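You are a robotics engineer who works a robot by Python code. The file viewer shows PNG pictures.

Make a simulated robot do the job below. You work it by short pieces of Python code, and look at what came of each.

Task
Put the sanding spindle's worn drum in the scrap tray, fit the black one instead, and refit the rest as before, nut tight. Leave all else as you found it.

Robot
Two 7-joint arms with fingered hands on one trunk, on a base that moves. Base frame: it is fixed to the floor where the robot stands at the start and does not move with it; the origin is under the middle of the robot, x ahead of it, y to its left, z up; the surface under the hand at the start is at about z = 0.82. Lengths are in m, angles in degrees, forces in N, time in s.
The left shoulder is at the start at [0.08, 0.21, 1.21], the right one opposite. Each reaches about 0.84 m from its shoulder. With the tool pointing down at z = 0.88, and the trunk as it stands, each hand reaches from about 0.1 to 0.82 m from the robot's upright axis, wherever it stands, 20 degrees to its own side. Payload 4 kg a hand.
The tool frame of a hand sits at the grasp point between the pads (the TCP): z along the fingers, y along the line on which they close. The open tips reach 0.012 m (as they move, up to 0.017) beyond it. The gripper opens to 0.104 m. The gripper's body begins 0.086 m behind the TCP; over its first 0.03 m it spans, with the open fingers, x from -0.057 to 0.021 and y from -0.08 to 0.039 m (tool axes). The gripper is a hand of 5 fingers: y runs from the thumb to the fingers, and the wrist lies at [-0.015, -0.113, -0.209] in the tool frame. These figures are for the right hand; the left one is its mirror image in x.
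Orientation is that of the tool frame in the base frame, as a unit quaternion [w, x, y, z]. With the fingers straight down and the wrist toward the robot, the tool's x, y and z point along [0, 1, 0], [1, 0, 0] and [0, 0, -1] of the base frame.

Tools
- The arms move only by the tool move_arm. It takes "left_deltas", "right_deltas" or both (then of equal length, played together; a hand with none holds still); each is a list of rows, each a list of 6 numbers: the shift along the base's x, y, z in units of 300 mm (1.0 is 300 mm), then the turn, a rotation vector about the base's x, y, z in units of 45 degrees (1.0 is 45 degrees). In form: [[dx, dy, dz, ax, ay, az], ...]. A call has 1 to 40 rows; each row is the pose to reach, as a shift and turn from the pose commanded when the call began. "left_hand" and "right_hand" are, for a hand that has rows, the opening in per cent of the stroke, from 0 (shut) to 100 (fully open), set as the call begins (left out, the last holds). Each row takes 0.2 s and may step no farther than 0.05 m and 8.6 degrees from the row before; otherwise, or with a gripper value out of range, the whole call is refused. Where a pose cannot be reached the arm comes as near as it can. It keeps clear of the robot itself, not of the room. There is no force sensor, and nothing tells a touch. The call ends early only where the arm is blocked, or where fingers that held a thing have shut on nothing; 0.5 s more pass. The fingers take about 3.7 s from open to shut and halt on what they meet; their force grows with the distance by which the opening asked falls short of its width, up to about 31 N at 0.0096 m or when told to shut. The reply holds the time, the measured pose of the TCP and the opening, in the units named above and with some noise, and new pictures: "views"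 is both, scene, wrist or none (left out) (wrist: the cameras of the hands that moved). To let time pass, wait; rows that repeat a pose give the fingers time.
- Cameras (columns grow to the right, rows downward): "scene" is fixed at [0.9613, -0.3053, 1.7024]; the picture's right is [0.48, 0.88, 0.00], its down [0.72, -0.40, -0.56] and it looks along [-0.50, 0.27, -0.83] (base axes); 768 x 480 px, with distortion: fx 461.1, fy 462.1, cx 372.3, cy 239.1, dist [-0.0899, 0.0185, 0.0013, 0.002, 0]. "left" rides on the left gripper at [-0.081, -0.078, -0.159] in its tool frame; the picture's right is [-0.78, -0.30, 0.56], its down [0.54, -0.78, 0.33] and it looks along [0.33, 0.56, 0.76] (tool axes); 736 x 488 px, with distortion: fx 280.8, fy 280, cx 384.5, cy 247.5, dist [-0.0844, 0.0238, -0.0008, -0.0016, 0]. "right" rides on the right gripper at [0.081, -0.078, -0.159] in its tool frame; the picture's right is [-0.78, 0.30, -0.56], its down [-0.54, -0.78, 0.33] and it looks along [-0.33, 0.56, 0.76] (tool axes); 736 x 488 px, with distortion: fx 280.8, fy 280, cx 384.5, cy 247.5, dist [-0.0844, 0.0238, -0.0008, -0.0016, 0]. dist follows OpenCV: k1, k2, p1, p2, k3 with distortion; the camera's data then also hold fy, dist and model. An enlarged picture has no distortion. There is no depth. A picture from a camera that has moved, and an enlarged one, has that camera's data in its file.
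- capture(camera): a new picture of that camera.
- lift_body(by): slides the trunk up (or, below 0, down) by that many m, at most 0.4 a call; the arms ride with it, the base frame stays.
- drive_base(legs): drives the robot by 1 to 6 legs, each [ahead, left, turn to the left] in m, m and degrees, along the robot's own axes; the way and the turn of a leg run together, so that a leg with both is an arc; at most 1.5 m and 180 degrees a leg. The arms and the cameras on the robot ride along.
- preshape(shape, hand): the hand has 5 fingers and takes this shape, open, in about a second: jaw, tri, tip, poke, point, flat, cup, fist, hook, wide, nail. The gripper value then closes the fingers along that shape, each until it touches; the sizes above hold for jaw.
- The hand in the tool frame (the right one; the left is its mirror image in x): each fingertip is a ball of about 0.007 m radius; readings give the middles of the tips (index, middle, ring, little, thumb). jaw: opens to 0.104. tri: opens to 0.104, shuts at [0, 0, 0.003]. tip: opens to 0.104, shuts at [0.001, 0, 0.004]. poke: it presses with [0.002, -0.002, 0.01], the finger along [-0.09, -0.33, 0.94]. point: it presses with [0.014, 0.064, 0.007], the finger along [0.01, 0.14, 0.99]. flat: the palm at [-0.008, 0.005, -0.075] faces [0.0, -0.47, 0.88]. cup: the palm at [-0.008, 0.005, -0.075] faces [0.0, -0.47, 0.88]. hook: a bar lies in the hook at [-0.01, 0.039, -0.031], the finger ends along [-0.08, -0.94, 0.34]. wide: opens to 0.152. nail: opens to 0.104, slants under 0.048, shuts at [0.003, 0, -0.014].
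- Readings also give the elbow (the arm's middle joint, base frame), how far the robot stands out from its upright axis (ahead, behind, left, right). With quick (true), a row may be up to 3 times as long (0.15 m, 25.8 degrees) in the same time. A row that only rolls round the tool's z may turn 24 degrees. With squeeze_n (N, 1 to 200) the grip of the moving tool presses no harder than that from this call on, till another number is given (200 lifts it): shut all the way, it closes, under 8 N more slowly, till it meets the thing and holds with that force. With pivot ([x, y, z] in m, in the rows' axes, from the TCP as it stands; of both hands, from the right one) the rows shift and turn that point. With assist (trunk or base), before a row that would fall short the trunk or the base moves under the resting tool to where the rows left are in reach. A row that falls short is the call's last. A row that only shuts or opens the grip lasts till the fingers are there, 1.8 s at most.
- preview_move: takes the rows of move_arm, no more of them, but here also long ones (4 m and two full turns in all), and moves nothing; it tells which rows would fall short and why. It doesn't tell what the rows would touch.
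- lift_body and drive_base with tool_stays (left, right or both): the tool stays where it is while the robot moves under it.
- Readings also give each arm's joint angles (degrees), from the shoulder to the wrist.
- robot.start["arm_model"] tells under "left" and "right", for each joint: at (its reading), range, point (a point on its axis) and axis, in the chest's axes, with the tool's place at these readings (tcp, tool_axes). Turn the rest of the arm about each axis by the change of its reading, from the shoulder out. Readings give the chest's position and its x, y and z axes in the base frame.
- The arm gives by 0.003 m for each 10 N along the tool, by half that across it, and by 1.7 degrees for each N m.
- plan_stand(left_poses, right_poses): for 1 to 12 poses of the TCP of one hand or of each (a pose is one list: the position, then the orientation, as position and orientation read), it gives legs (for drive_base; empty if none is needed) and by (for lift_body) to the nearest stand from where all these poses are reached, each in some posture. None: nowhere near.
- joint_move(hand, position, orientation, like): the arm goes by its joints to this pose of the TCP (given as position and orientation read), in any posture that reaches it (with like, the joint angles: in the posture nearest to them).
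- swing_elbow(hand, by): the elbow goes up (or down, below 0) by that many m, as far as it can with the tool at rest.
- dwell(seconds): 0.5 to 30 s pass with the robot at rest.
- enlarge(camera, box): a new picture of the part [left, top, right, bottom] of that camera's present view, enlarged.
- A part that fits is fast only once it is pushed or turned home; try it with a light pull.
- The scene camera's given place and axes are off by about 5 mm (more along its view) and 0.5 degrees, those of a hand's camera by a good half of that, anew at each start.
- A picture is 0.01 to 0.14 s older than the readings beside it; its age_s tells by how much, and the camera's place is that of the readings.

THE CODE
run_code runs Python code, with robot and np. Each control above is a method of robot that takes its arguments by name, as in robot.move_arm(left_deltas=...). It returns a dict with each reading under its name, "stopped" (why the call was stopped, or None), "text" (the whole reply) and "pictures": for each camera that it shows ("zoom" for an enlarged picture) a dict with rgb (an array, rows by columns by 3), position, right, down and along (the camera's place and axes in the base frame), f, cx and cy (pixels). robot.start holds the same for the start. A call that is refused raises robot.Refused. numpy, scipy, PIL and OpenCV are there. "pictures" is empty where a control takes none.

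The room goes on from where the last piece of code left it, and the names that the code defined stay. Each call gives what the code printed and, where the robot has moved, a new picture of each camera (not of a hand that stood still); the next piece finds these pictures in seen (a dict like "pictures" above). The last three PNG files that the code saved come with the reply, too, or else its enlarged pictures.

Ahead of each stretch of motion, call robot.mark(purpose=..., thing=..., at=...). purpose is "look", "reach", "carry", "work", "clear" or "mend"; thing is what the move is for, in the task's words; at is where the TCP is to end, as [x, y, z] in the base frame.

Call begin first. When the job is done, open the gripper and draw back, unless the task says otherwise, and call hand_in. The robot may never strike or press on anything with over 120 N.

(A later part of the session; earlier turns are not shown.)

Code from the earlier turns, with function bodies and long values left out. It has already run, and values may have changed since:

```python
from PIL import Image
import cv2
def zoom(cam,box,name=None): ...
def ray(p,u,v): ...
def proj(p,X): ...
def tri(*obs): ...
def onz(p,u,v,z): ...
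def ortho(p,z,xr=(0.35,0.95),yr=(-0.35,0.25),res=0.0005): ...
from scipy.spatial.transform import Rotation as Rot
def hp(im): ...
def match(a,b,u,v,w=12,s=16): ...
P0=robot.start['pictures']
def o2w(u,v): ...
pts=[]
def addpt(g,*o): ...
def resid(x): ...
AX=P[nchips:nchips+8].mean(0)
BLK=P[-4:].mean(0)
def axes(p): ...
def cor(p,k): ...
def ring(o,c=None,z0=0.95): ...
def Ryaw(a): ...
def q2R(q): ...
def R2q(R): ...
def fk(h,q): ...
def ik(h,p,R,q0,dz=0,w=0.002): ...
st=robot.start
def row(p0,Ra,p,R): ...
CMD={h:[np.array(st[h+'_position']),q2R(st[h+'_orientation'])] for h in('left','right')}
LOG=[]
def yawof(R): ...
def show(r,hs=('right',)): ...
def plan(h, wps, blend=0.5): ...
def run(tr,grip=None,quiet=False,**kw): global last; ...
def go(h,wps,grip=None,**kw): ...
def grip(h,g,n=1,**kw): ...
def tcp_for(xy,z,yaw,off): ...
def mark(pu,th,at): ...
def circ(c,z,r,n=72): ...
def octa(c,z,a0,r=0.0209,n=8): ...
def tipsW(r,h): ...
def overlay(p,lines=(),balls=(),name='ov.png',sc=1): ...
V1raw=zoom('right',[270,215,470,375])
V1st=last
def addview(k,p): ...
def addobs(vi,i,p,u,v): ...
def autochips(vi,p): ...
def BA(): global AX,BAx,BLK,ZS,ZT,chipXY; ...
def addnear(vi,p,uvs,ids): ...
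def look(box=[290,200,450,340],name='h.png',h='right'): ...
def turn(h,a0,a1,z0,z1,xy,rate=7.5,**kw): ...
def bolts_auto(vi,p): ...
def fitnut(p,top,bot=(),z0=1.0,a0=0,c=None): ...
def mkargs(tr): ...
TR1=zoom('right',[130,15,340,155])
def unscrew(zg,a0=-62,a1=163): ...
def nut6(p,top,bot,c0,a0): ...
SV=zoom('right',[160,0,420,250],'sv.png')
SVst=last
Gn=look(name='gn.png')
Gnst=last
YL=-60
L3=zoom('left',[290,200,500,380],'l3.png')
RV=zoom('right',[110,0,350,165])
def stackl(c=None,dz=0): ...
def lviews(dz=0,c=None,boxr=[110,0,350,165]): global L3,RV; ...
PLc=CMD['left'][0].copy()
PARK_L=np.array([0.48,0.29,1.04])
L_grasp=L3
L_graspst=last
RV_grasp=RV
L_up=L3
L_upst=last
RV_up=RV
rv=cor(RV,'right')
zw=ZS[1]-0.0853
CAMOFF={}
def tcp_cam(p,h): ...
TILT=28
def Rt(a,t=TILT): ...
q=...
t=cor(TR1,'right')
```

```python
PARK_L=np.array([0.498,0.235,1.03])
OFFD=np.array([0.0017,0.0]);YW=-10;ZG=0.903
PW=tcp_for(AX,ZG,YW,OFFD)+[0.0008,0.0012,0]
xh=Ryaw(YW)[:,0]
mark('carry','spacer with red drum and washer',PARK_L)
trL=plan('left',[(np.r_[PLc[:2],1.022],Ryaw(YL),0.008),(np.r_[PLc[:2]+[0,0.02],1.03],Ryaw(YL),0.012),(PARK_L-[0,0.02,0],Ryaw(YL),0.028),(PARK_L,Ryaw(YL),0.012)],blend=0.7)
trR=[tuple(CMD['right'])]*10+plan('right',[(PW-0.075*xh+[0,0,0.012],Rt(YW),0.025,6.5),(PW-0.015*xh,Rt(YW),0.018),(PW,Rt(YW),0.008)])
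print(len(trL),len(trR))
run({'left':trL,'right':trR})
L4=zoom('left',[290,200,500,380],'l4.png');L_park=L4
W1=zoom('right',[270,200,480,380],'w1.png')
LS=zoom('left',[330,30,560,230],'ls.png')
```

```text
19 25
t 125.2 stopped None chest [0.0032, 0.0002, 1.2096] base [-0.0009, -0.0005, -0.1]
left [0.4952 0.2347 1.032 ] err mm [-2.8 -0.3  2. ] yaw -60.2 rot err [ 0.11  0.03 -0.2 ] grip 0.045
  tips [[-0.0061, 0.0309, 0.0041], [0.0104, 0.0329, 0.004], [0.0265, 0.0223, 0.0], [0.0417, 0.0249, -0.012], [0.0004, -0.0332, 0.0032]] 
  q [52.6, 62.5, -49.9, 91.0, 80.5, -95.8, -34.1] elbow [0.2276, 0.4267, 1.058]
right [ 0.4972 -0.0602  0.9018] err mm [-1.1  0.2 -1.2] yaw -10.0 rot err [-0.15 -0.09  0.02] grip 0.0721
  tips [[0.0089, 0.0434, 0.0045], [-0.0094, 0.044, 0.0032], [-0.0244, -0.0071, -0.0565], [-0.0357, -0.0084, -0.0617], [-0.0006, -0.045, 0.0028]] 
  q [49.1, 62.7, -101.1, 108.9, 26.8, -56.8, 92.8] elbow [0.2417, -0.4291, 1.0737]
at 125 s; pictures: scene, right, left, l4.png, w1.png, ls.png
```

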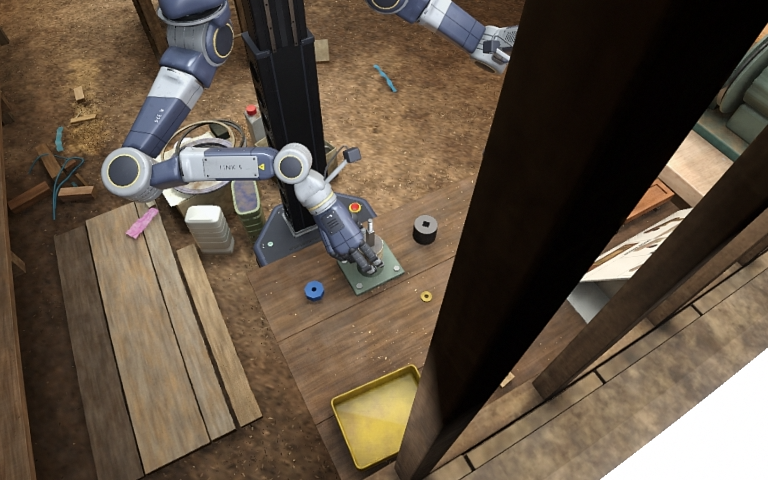

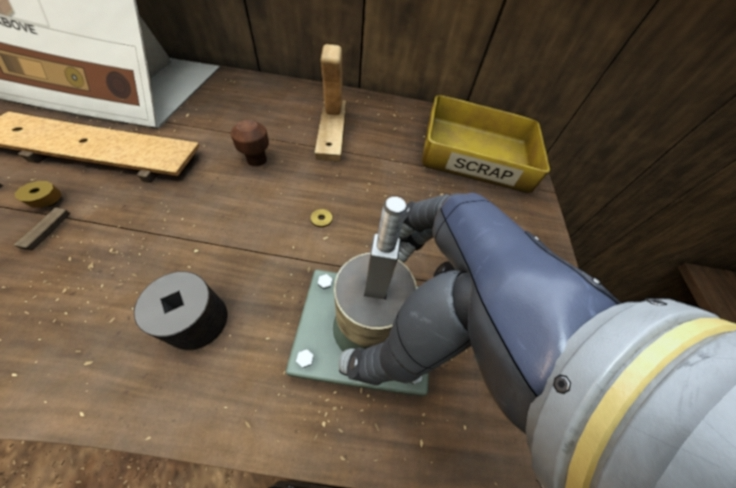

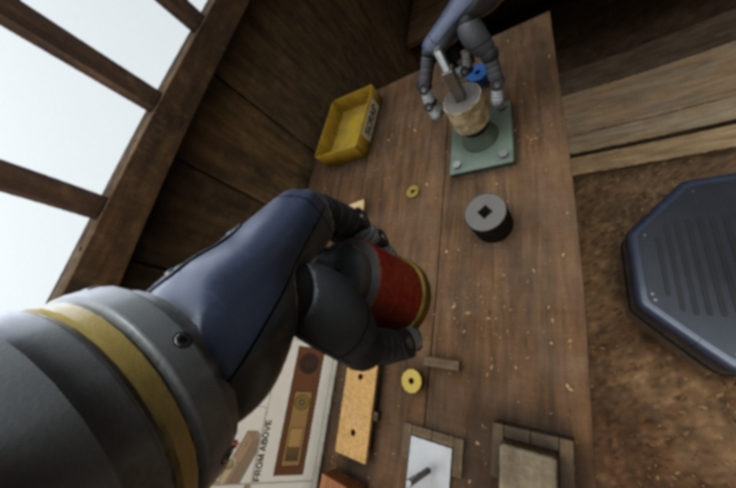

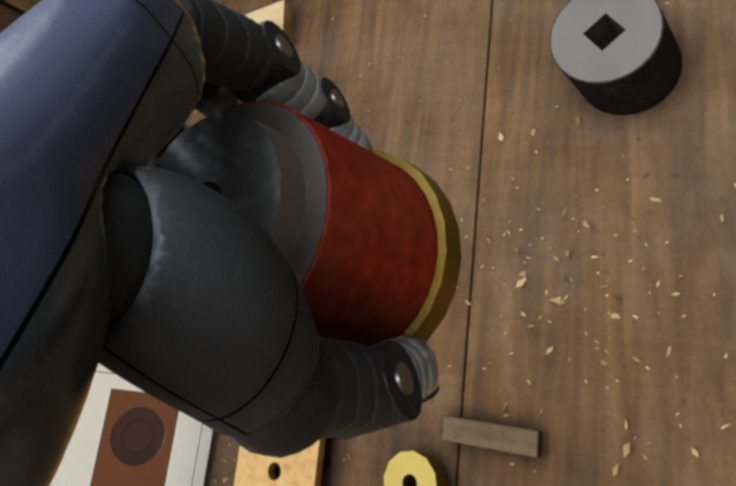

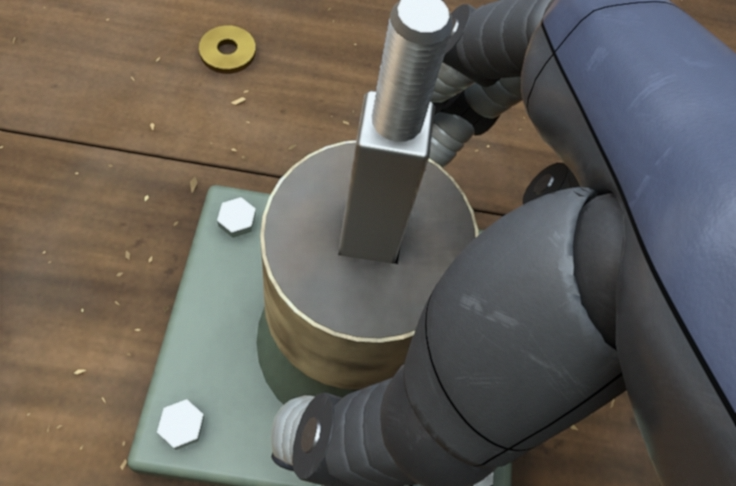

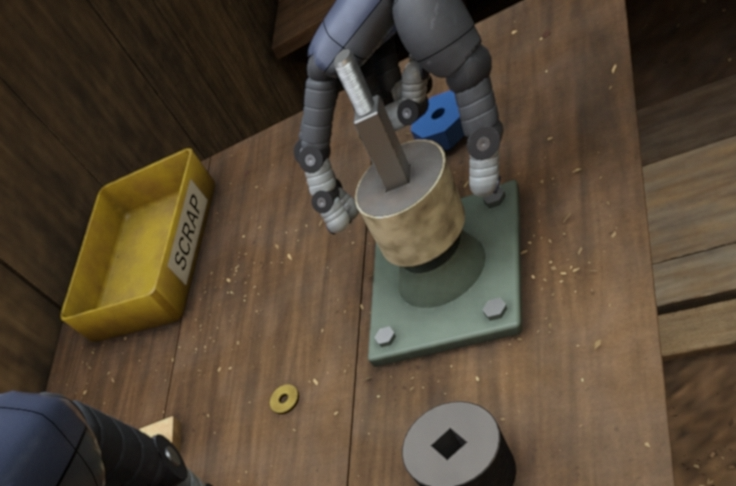

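```python
W1st=last;W1b=zoom('right',[330,190,450,310],'w1b.png');W1c=zoom('right',[120,250,270,360]);LSb=zoom('left',[410,40,520,140],'lsb.png');SSb=zoom('scene',[340,210,404,256],'ssb.png')
print(tcp_cam(W1,'right')[0],CMD['right'][0])
mark('reach','worn drum',PW)
grip('right',0.040)
W2=zoom('right',[270,200,480,380])
TRAYXY=np.array([0.792,-0.175])
mark('carry','worn drum',np.r_[TRAYXY,0.856])
go('right',[(PW+[0,0,0.006],Rt(YW),0.003),(PW+[0,0,0.108],Rt(YW),0.009)])
W3=zoom('right',[270,200,480,380]);W3st=last
Image.fromarray(np.hstack([W2['rgb'],W3['rgb']])).save('w23.png')
Image.fromarray(np.hstack([LSb['rgb'][:480],SSb['rgb']])).save('ls_ss.png');Image.fromarray(W1b['rgb']).resize((1472,972),Image.BICUBIC).save('w1b2.png')
```

```text
[ 0.4974 -0.0616  0.9026] [ 0.4983 -0.0604  0.903 ]
t 126.5 stopped None chest [0.0033, 0.0002, 1.2096] base [-0.0009, -0.0005, -0.1]
right [ 0.4987 -0.0614  0.9027] err mm [ 0.4 -1.  -0.3] yaw -10.0 rot err [-0.15 -0.09  0.02] grip 0.0423
  tips [[0.0093, 0.0293, 0.0038], [-0.0079, 0.0287, 0.0028], [-0.0243, -0.0066, -0.0597], [-0.0358, -0.0071, -0.0661], [0.0003, -0.0319, 0.0031]] 
  q [49.1, 62.8, -101.1, 108.8, 27.0, -56.8, 92.7] elbow [0.2417, -0.4291, 1.0737]
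t 129.8 stopped None chest [0.0043, -0.0002, 1.2089] base [-0.0009, -0.0005, -0.1]
right [ 0.4977 -0.0618  1.0103] err mm [-0.6 -1.4 -0.7] yaw -10.0 rot err [-0.15 -0.09  0.02] grip 0.0442
  tips [[0.0093, 0.0292, 0.0042], [-0.0092, 0.0287, 0.0046], [-0.0244, -0.005, -0.0665], [-0.0369, -0.0048, -0.0707], [0.0005, -0.0331, 0.0028]] 
  q [45.7, 75.8, -85.5, 114.8, 45.5, -68.5, 90.6] elbow [0.2689, -0.4338, 1.1354]
at 130 s; pictures: scene, right, w23.png, ls_ss.png, w1b2.png
```

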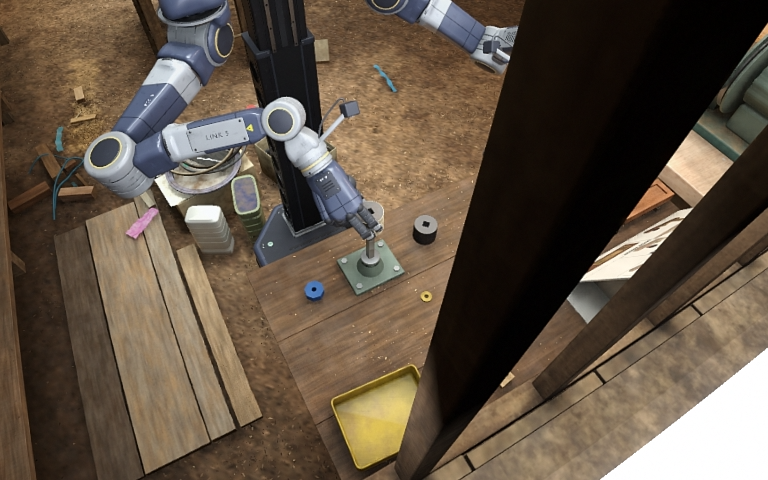

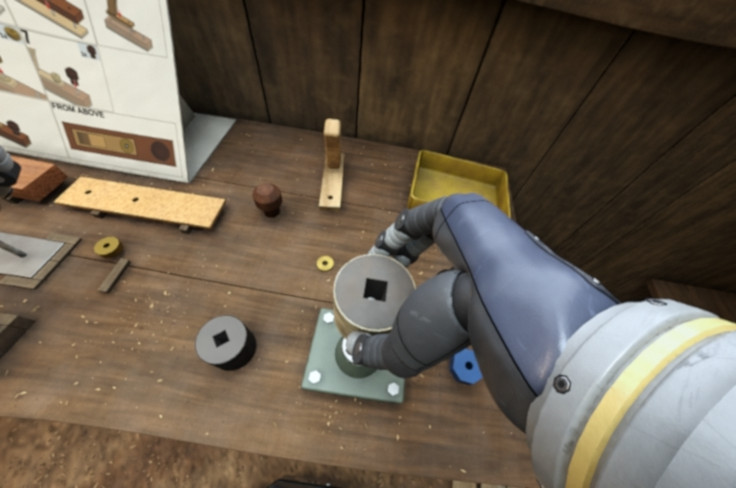

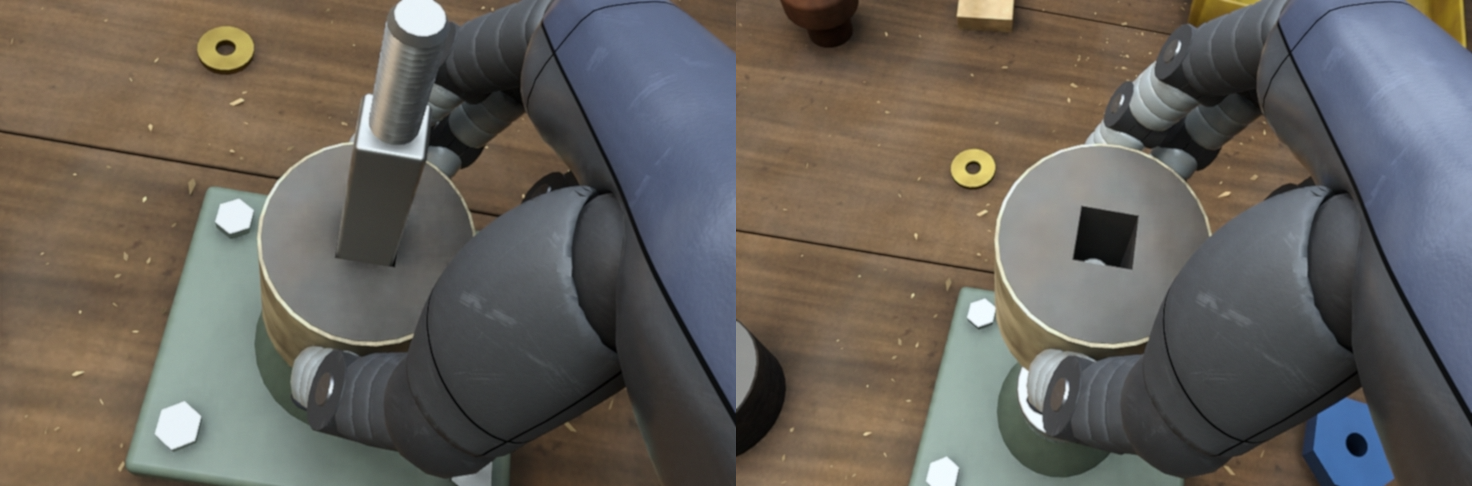

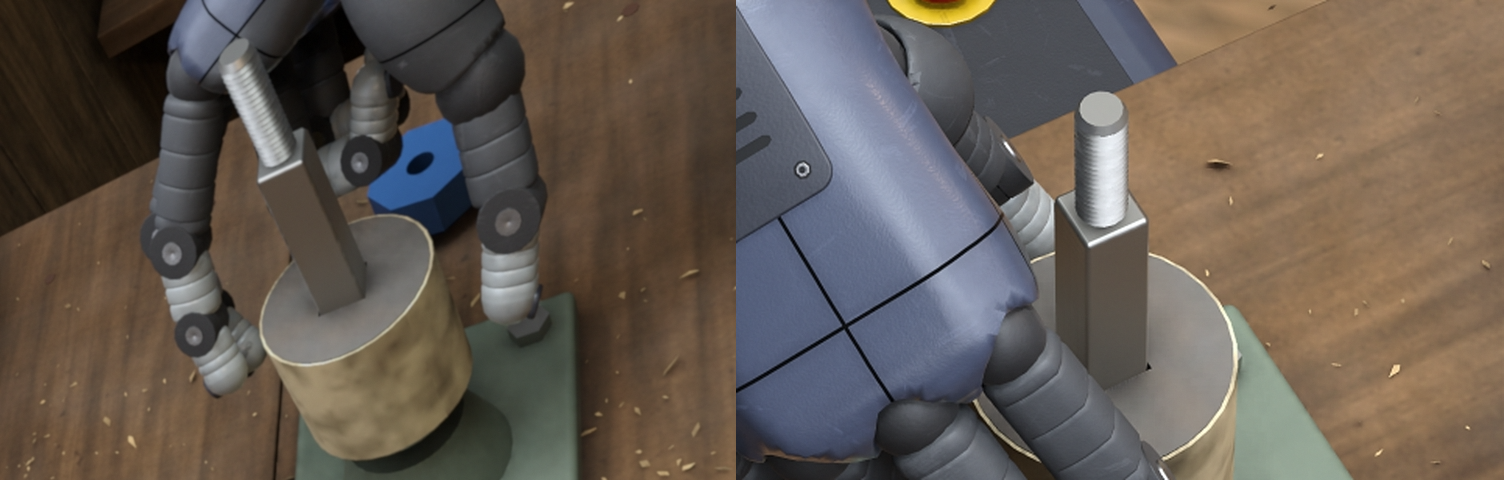

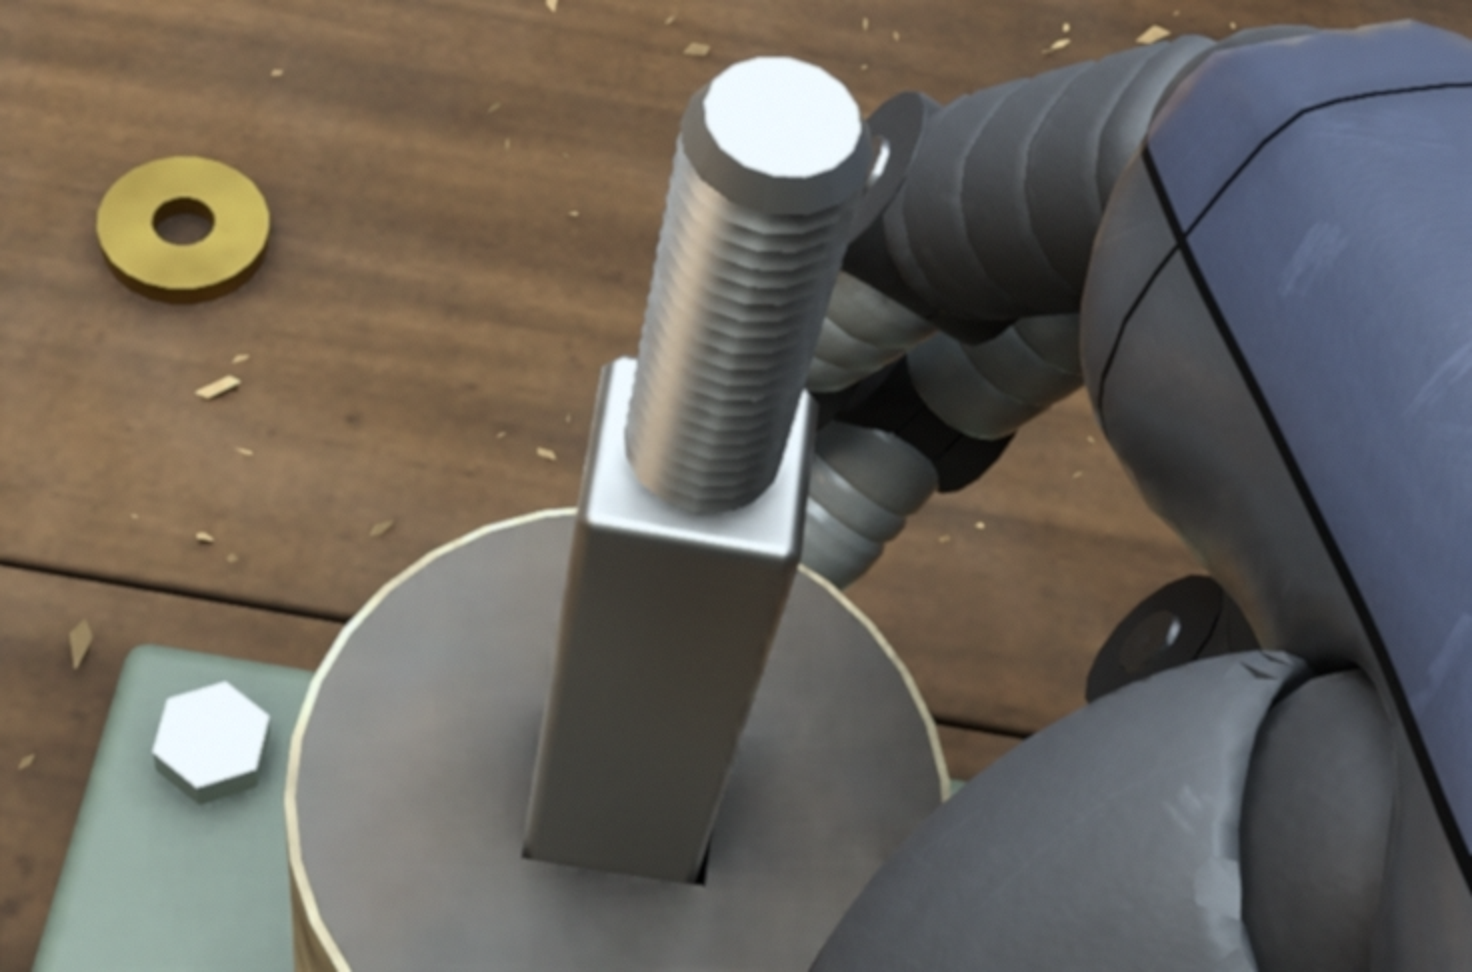

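```python
BR=[320,235,440,345];BL=[385,10,505,130];BS=[340,195,404,270]
REF={'r':zoom('right',BR),'l':zoom('left',BL),'s':zoom('scene',BS),'cmd':CMD['right'][0].copy()}
Image.fromarray(np.hstack([REF['r']['rgb'][:480],REF['l']['rgb'][:480,100:640],REF['s']['rgb'][:,200:570]])).save('ref.png')
YT=-40
go('right',[(np.r_[PW[:2],1.04],Rt(YW),0.012),(np.r_[PW[:2]+[0.05,-0.02],1.042],Rt(-15),0.025),(np.r_[TRAYXY+[-0.02,0.008],0.935],Rt(YT),0.035),(np.r_[TRAYXY,0.905],Rt(YT),0.025),(np.r_[TRAYXY,0.862],Rt(YT),0.014),(np.r_[TRAYXY,0.854],Rt(YT),0.004)])
W4=zoom('right',[230,180,520,420],'w4.png');print(tcp_cam(W4,'right')[0])
ST=zoom('scene',[300,350,450,480],'st.png')
```

```text
t 134.2 stopped None chest [0.0046, 0.0006, 1.2104] base [-0.0009, -0.0005, -0.1]
right [ 0.7931 -0.1752  0.8558] err mm [ 1.1 -0.2  1.8] yaw -40.2 rot err [ 0.03 -0.06 -0.15] grip 0.0442
  tips [[0.0093, 0.0292, 0.0042], [-0.0092, 0.0287, 0.0046], [-0.0244, -0.005, -0.0665], [-0.0369, -0.0048, -0.0707], [0.0005, -0.0331, 0.0028]] 
  q [10.6, 69.6, -79.2, 24.8, 43.9, -36.0, 80.9] elbow [0.3503, -0.278, 1.1029]
[ 0.7914 -0.1748  0.8531]
at 134 s; pictures: scene, right, ref.png, w4.png, st.png
```

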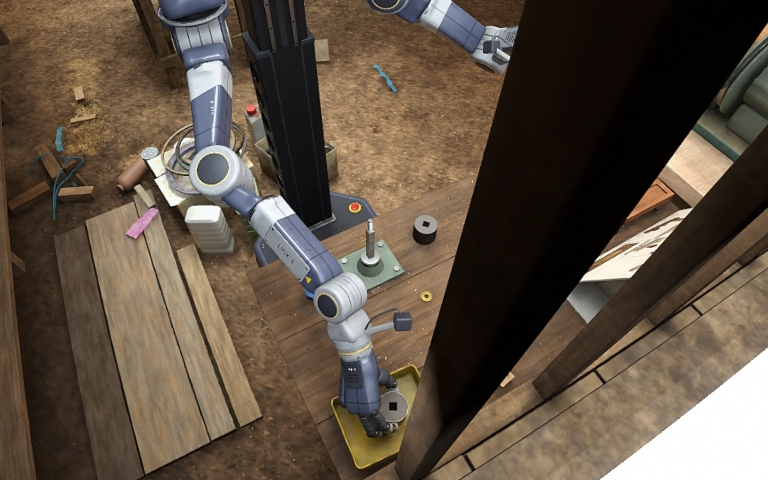

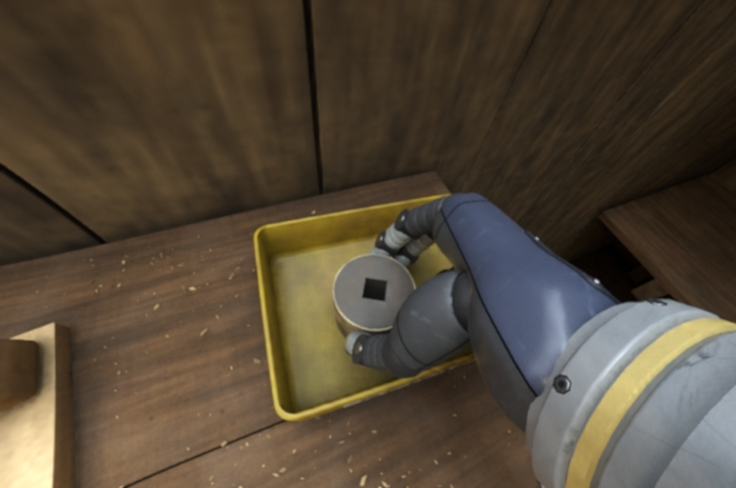

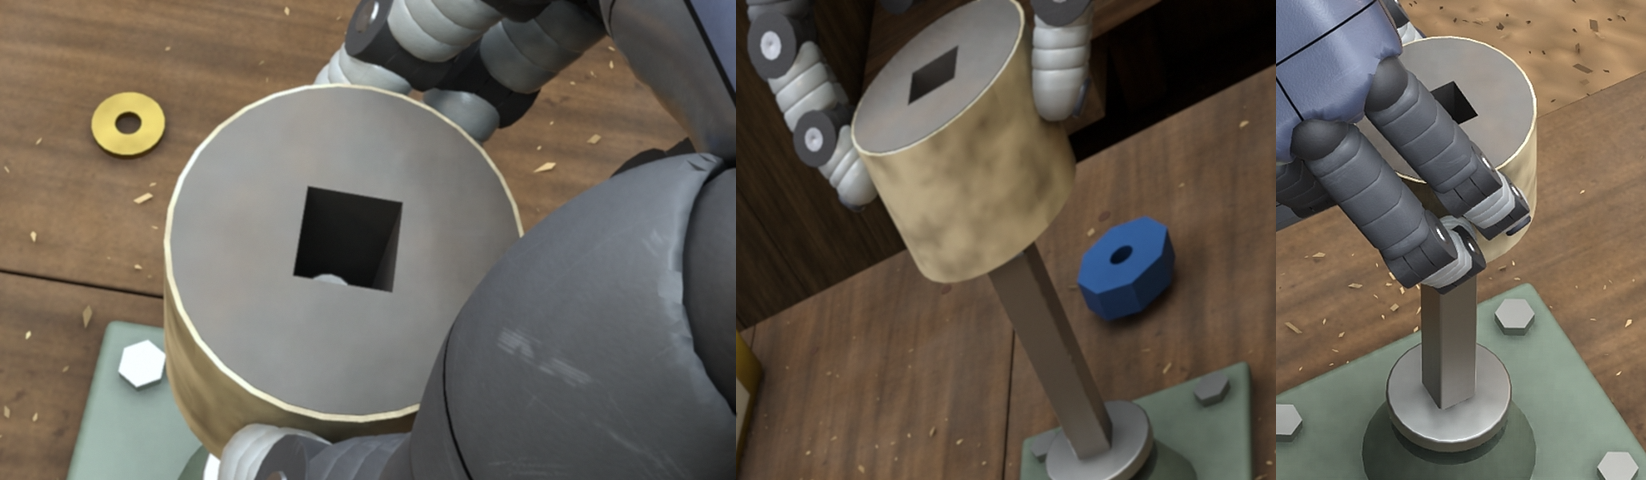

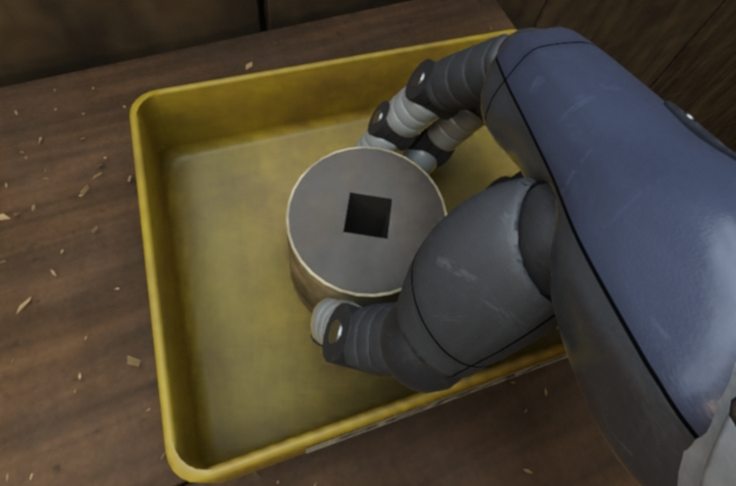

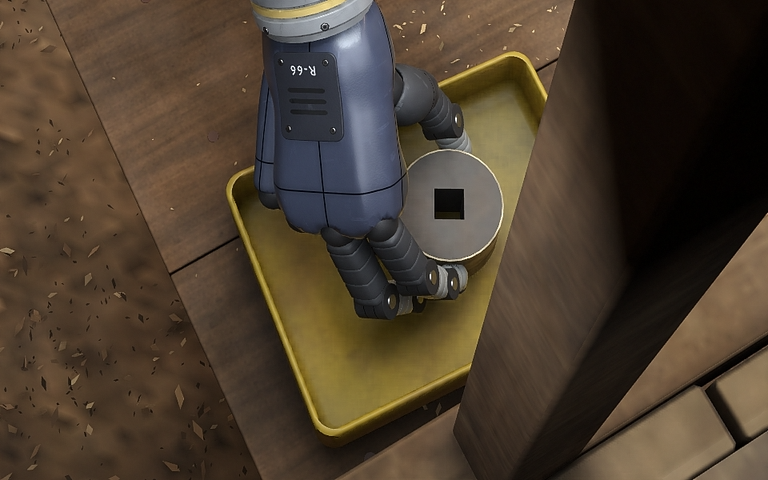

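```python
Pb=BAx[22:22+2*len(pts)].reshape(-1,2)[-4:]-BLK
ab=np.mean((np.degrees(np.arctan2(Pb[:,1],Pb[:,0]))+45)%90-45);print('corner angle',ab)
YB=YW-(45-ab);print(YB)
PB=tcp_for(BLK,0.8514,YB,OFFD)+[0.0008,0.0010,0]
def clear(tr,obs_pts):
    m=9
    for p,R in tr:
        L=(obs_pts-p)@R
        d=np.linalg.norm(np.maximum(0,np.maximum(L-[0.024,0.074,0.011],np.array([-0.058,-0.068,-0.129])-L)),axis=1)
        a=np.array([-0.015,-0.04,-0.11]);b=np.array([-0.015,-0.113,-0.209]);t=np.clip((L-a)@(b-a)/((b-a)@(b-a)),0,1)
        d2=np.linalg.norm(L-a-np.outer(t,b-a),axis=1)-0.05;d3=np.linalg.norm(L-[0.081,-0.078,-0.159],axis=1)-0.035
        m=min(m,d.min(),d2.min(),d3.min())
    return m
tr=plan('right',[(np.r_[TRAYXY,0.905],Rt(YT),0.02),(np.r_[0.62,-0.01,0.975],Rt(-52),0.04),(PB+[0.005,-0.005,0.065],Rt(YB),0.035),(PB+[0,0,0.015],Rt(YB),0.018),(PB,Rt(YB),0.008)])
sh=np.c_[np.tile(AX,(20,1)),np.linspace(0.83,0.996,20)]
lh=np.array([[x,y,z] for x in(-0.03,0,0.058) for y in(-0.06,0,0.06) for z in(0.011,-0.06,-0.129)])@CMD['left'][1].T+CMD['left'][0]
c1,c2=clear(tr,sh),clear(tr,lh);print(c1,c2,len(tr))
assert c1>0.03 and c2>0.015
mark('clear','worn drum',np.r_[TRAYXY,0.905])
grip('right',0.064,quiet=True)
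mark('reach','black drum',PB)
run({'right':tr},{'right':0.070})
B1=zoom('right',BR,'b1.png');print(tcp_cam(B1,'right')[0])
LS=zoom('left',[400,120,580,280],'ls.png')
L4=zoom('left',[290,200,500,380],'l4.png')
```

```text
corner angle -3.662667023873418
-58.66266702387342
0.0019355432014006371 0.018276966536528008 21
Traceback (most recent call last):
  File "code44", line 19, in <module>
    assert c1>0.03 and c2>0.015
           ^^^^^^^^^^^^^^^^^^^^
AssertionError
at 134 s; pictures: none, as the robot has not moved
```

```python
tr=plan('right',[(np.r_[TRAYXY,0.905],Rt(YT),0.02),(np.r_[0.62,0.02,0.985],Rt(-52),0.04),(PB+[0.005,-0.003,0.085],Rt(YB),0.035),(PB+[0,0,0.015],Rt(YB),0.02),(PB,Rt(YB),0.008)])
c1,c2=clear(tr,sh),clear(tr,lh);print(c1,c2,len(tr))
assert c1>0.025 and c2>0.012
mark('clear','worn drum',np.r_[TRAYXY,0.905])
grip('right',0.064,quiet=True)
mark('reach','black drum',PB)
run({'right':tr},{'right':0.070})
B1=zoom('right',BR,'b1.png');print(tcp_cam(B1,'right')[0])
LS=zoom('left',[400,120,580,280],'ls.png')
L4=zoom('left',[290,200,500,380],'l4.png')
```

```text
0.013593595706765552 0.015461238913308382 21
Traceback (most recent call last):
  File "code45", line 4, in <module>
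    assert c1>0.025 and c2>0.012
           ^^^^^^^^^^^^^^^^^^^^^
AssertionError
at 134 s; pictures: none, as the robot has not moved
```

```python
for p,R in tr:
    L=(sh-p)@R;d=np.linalg.norm(np.maximum(0,np.maximum(L-[0.024,0.074,0.011],np.array([-0.058,-0.068,-0.129])-L)),axis=1)
    print(p,round(clear([(p,R)],sh),3),L[d.argmin()])
```

```text
[ 0.792  -0.175   0.8603] 0.141 [-0.0541 -0.2994 -0.1132]
[ 0.792 -0.175  0.878] 0.146 [-0.0543 -0.2993 -0.113 ]
[ 0.7903 -0.1731  0.8971] 0.15 [-0.0559 -0.2966 -0.1121]
[ 0.7754 -0.1562  0.9122] 0.135 [-0.058  -0.2725 -0.1257]
[ 0.7508 -0.1283  0.9242] 0.109 [-0.074  -0.2319 -0.1207]
[ 0.7255 -0.0996  0.9359] 0.089 [-0.0881 -0.1899 -0.1149]
[ 0.7007 -0.0715  0.9475] 0.073 [-0.0998 -0.1484 -0.1081]
[ 0.6754 -0.0428  0.9592] 0.061 [-0.1096 -0.1058 -0.0999]
[ 0.6501 -0.0142  0.971 ] 0.057 [-0.1171 -0.0631 -0.0906]
[0.6243 0.0129 0.9801] 0.06 [-0.1201 -0.0214 -0.0818]
[0.596  0.0322 0.9761] 0.051 [-0.1089  0.0149 -0.0804]
[0.567  0.0474 0.966 ] 0.033 [-0.0906  0.0474 -0.0822]
[0.5374 0.0627 0.9553] 0.014 [-0.0704  0.0796 -0.0835]
[0.5081 0.0779 0.9446] 0.037 [-0.0571  0.1106 -0.0688]
[0.4874 0.0886 0.931 ] 0.058 [-0.0548  0.1321 -0.0434]
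[0.4829 0.091  0.9121] 0.063 [-0.0556  0.1366 -0.0356]
[0.4815 0.0919 0.8926] 0.064 [-0.054   0.1381 -0.037 ]
[0.4802 0.0927 0.8736] 0.065 [-0.0568  0.1395 -0.0303]
[0.4797 0.093  0.8612] 0.066 [-0.0548  0.14   -0.0334]
[0.4796 0.093  0.8539] 0.066 [-0.0554  0.14   -0.0321]
[0.4796 0.093  0.8514] 0.066 [-0.0543  0.14   -0.0343]
at 134 s; pictures: none, as the robot has not moved
```

```python
tr=plan('right',[(np.r_[TRAYXY,0.905],Rt(YT),0.02),(np.r_[0.635,0.02,0.975],Rt(-50),0.04),(np.r_[0.55,0.087,0.96],Rt(-56),0.04),(PB+[0.004,0,0.07],Rt(YB),0.03),(PB+[0,0,0.015],Rt(YB),0.02),(PB,Rt(YB),0.008)])
c1,c2=clear(tr,sh),clear(tr,lh);print(c1,c2,len(tr))
for p,R in tr[8:16]: print(p,round(clear([(p,R)],lh),3),p+R@[0.081,-0.078,-0.159])
```

```text
0.03554505034171693 -0.0031507076449961494 21
[ 0.6598 -0.0109  0.9639] 0.119 [0.6057 0.0454 1.1423]
[0.635  0.0176 0.9716] 0.086 [0.5825 0.0754 1.15  ]
[0.606  0.0428 0.9698] 0.05 [0.5555 0.1024 1.1482]
[0.5756 0.0666 0.9644] 0.015 [0.5274 0.1281 1.1428]
[0.5466 0.0845 0.9564] -0.003 [0.5004 0.1474 1.1348]
[0.5206 0.0896 0.9428] 0.008 [0.4757 0.1535 1.1213]
[0.4964 0.0918 0.9279] 0.018 [0.4526 0.1564 1.1063]
[0.4838 0.0929 0.9106] 0.027 [0.4405 0.1579 1.089 ]
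at 134 s; pictures: none, as the robot has not moved
```

```python
tr=plan('right',[(np.r_[TRAYXY,0.905],Rt(YT),0.02),(np.r_[0.62,0.015,1.0],Rt(-50),0.04),(PB+[0.005,-0.004,0.095],Rt(YB+2),0.035),(PB+[0,0,0.015],Rt(YB),0.02),(PB,Rt(YB),0.008)])
c1,c2=clear(tr,sh),clear(tr,lh);print(c1,c2,len(tr))
assert c1>0.012 and c2>0.012
mark('clear','worn drum',np.r_[TRAYXY,0.905])
grip('right',0.064,quiet=True)
mark('reach','black drum',PB)
run({'right':tr},{'right':0.070})
B1=zoom('right',BR,'b1.png');print(tcp_cam(B1,'right')[0])
LS=zoom('left',[400,120,580,280],'ls.png')
L4=zoom('left',[290,200,500,380],'l4.png')
```

```text
0.02218262825729046 0.016531425616941403 22
t 141.9 stopped None chest [0.0037, 0.0018, 1.21] base [-0.0009, -0.0005, -0.1]
right [0.4786 0.0927 0.8527] err mm [-1.  -0.3  1.3] yaw -58.5 rot err [-0.08 -0.04  0.21] grip 0.0706
  tips [[0.0089, 0.0418, 0.0041], [-0.0088, 0.0422, 0.0041], [-0.0253, -0.0076, -0.0552], [-0.0361, -0.0087, -0.0623], [0.0001, -0.0428, 0.0027]] 
  q [-13.2, 61.7, -91.9, 74.6, 22.5, -102.1, 157.4] elbow [0.3407, -0.1679, 1.0673]
[0.4785 0.0922 0.8509]
at 142 s; pictures: scene, right, b1.png, ls.png, l4.png
```

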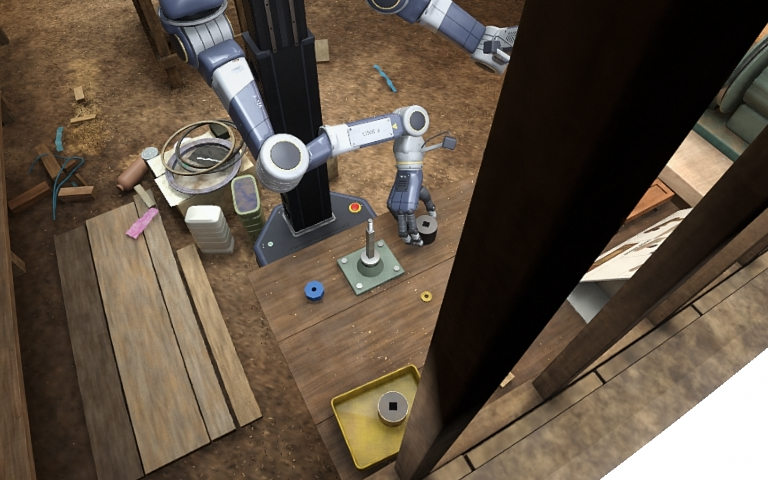

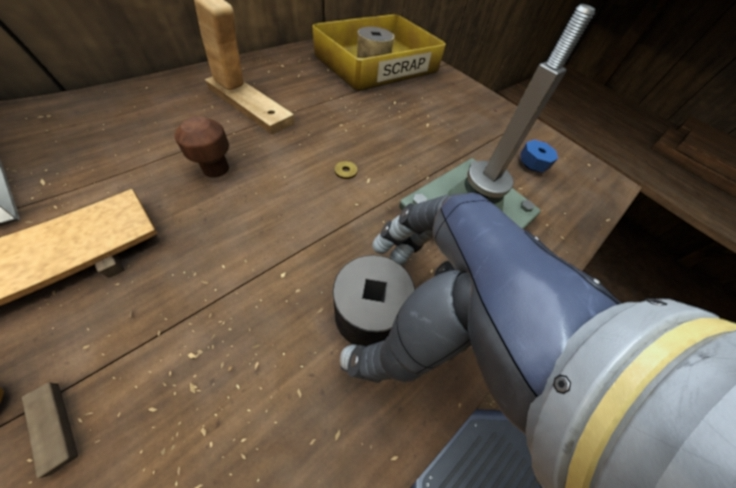

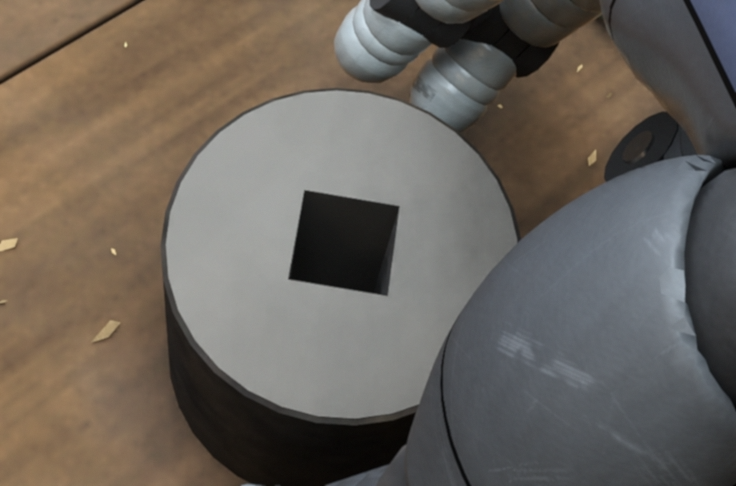

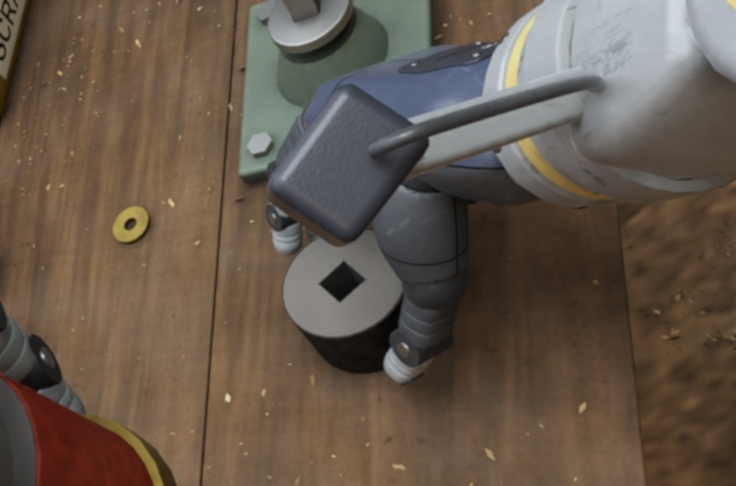

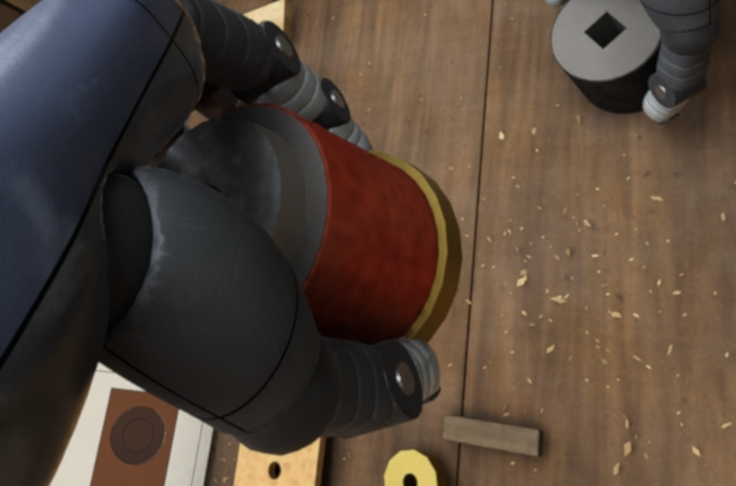

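```python
SHV=zoom('right',[450,0,620,230])
grip('right',0.040,quiet=True)
mark('carry','black drum',PW)
go('right',[(PB+[0,0,0.015],Rt(YB),0.008),(PB+[0,-0.03,0.12],Rt(-45),0.03),(np.r_[PW[:2]+[-0.008,0.07],1.046],Rt(-28),0.03),(np.r_[PW[:2],1.048],Rt(YW),0.022),(np.r_[PW[:2],1.034],Rt(YW),0.006)])
def three(name='three.png'):
    D={'r':zoom('right',BR),'l':zoom('left',BL),'s':zoom('scene',BS)}
    Image.fromarray(np.hstack([D['r']['rgb'][:480],D['l']['rgb'][:480,100:640],D['s']['rgb'][:,200:570]])).save(name);return D
D=three();print(tcp_cam(D['r'],'right')[0],tcp_cam(REF['r'],'right')[0])
```

```text
t 146.9 stopped None chest [0.004, 0.0011, 1.21] base [-0.0009, -0.0005, -0.1]
right [ 0.4968 -0.0622  1.0339] err mm [-1.5 -1.8 -0.1] yaw -10.2 rot err [ 0.27  0.01 -0.19] grip 0.0446
  tips [[0.0088, 0.0284, 0.004], [-0.0089, 0.0299, 0.0039], [-0.0245, -0.0039, -0.0658], [-0.0375, -0.0046, -0.0701], [-0.0007, -0.0329, 0.0027]] 
  q [44.7, 76.5, -80.4, 115.0, 48.8, -72.4, 88.9] elbow [0.2728, -0.4307, 1.1352]
[ 0.4981 -0.0626  1.0329] [ 0.4972 -0.0621  1.0093]
at 147 s; pictures: scene, right, three.png
```

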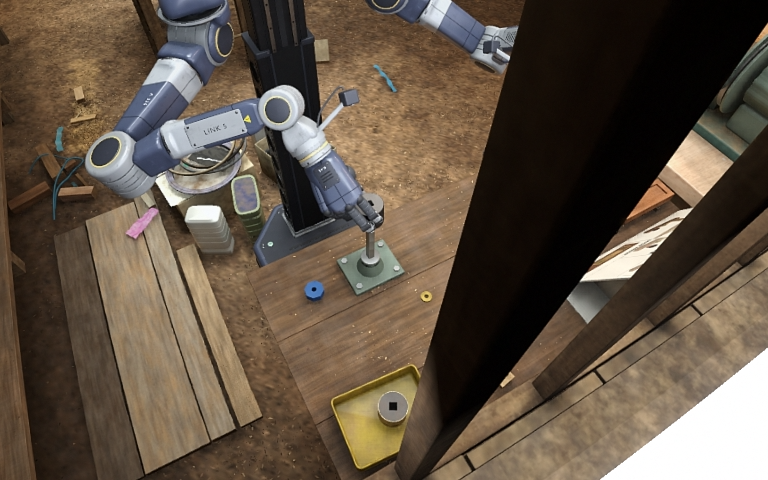

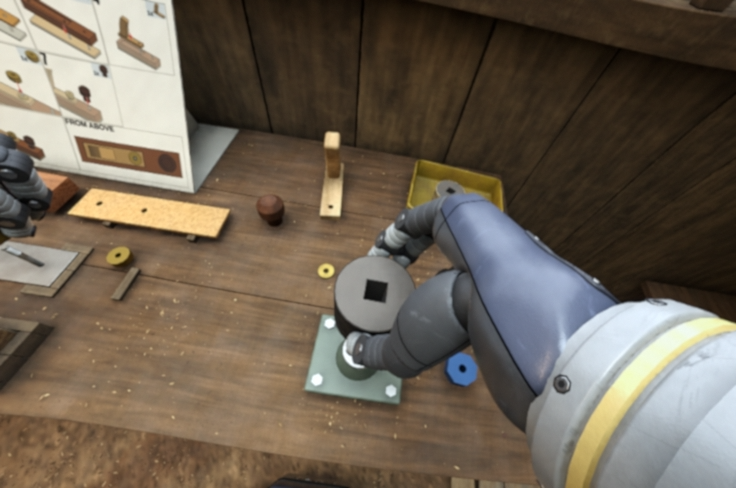

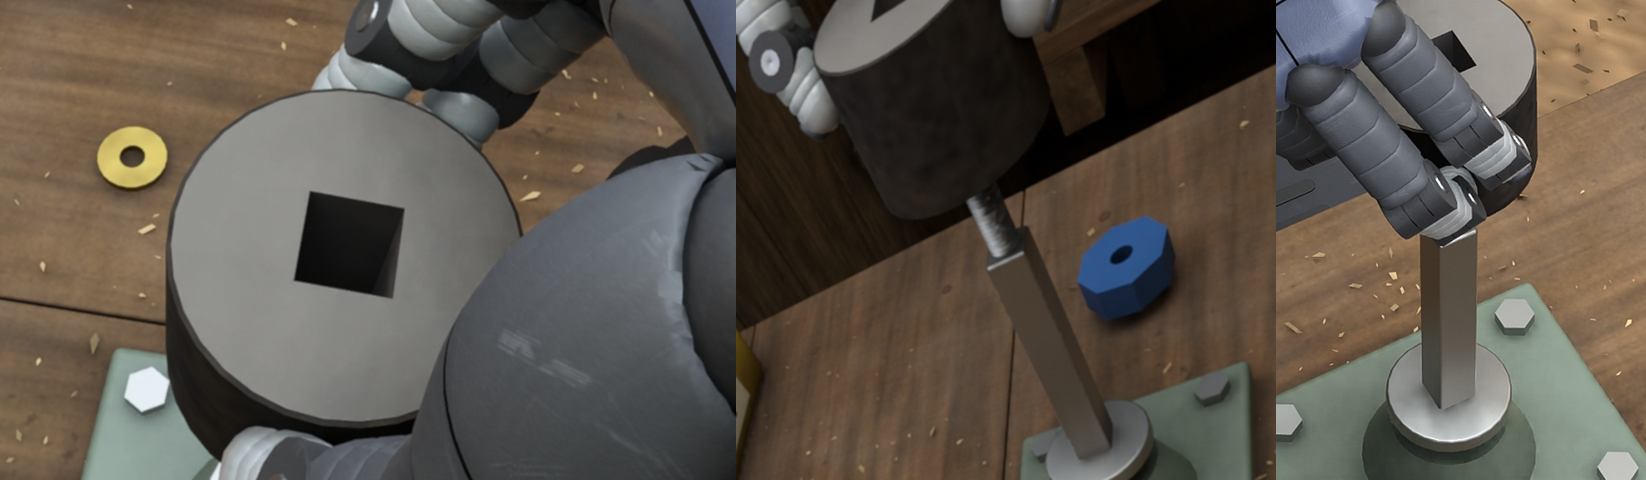

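```python
go('right',[(REF['cmd'],Rt(YW),0.006)])
D=three();print(tcp_cam(D['r'],'right')[0],tcp_cam(REF['r'],'right')[0])
def edges(im): 
    g=cv2.GaussianBlur(im,(0,0),1.0);return cv2.Canny(g,30,70)>0
out=[]
for k,sl in(('r',slice(130,560)),('l',slice(180,520)),('s',slice(250,500))):
    im=(255*(D[k]['rgb']/255.)**0.6).astype(np.uint8);e=edges(REF[k]['rgb'])
    im=cv2.resize(im,None,fx=2,fy=2,interpolation=cv2.INTER_CUBIC);yy,xx=np.nonzero(e);im[yy*2,xx*2]=(0,255,0);im[yy*2+1,xx*2+1]=(0,255,0)
    out.append(im[:960,sl.start*2:sl.stop*2])
Image.fromarray(np.hstack(out)).save('cmp.png')
```

```text
t 148.5 stopped None chest [0.0034, 0.0009, 1.208] base [-0.0009, -0.0005, -0.1]
right [ 0.4985 -0.0626  1.0121] err mm [ 0.2 -2.2  1.1] yaw -10.2 rot err [ 0.27  0.01 -0.19] grip 0.0446
  tips [[0.0088, 0.0284, 0.004], [-0.0089, 0.0299, 0.0039], [-0.0245, -0.0039, -0.0658], [-0.0375, -0.0046, -0.0701], [-0.0007, -0.0329, 0.0027]] 
  q [45.6, 74.2, -84.1, 114.8, 45.2, -69.8, 89.5] elbow [0.2636, -0.4303, 1.1283]
[ 0.4996 -0.0633  1.0108] [ 0.4972 -0.0621  1.0093]
at 148 s; pictures: scene, right, three.png
```

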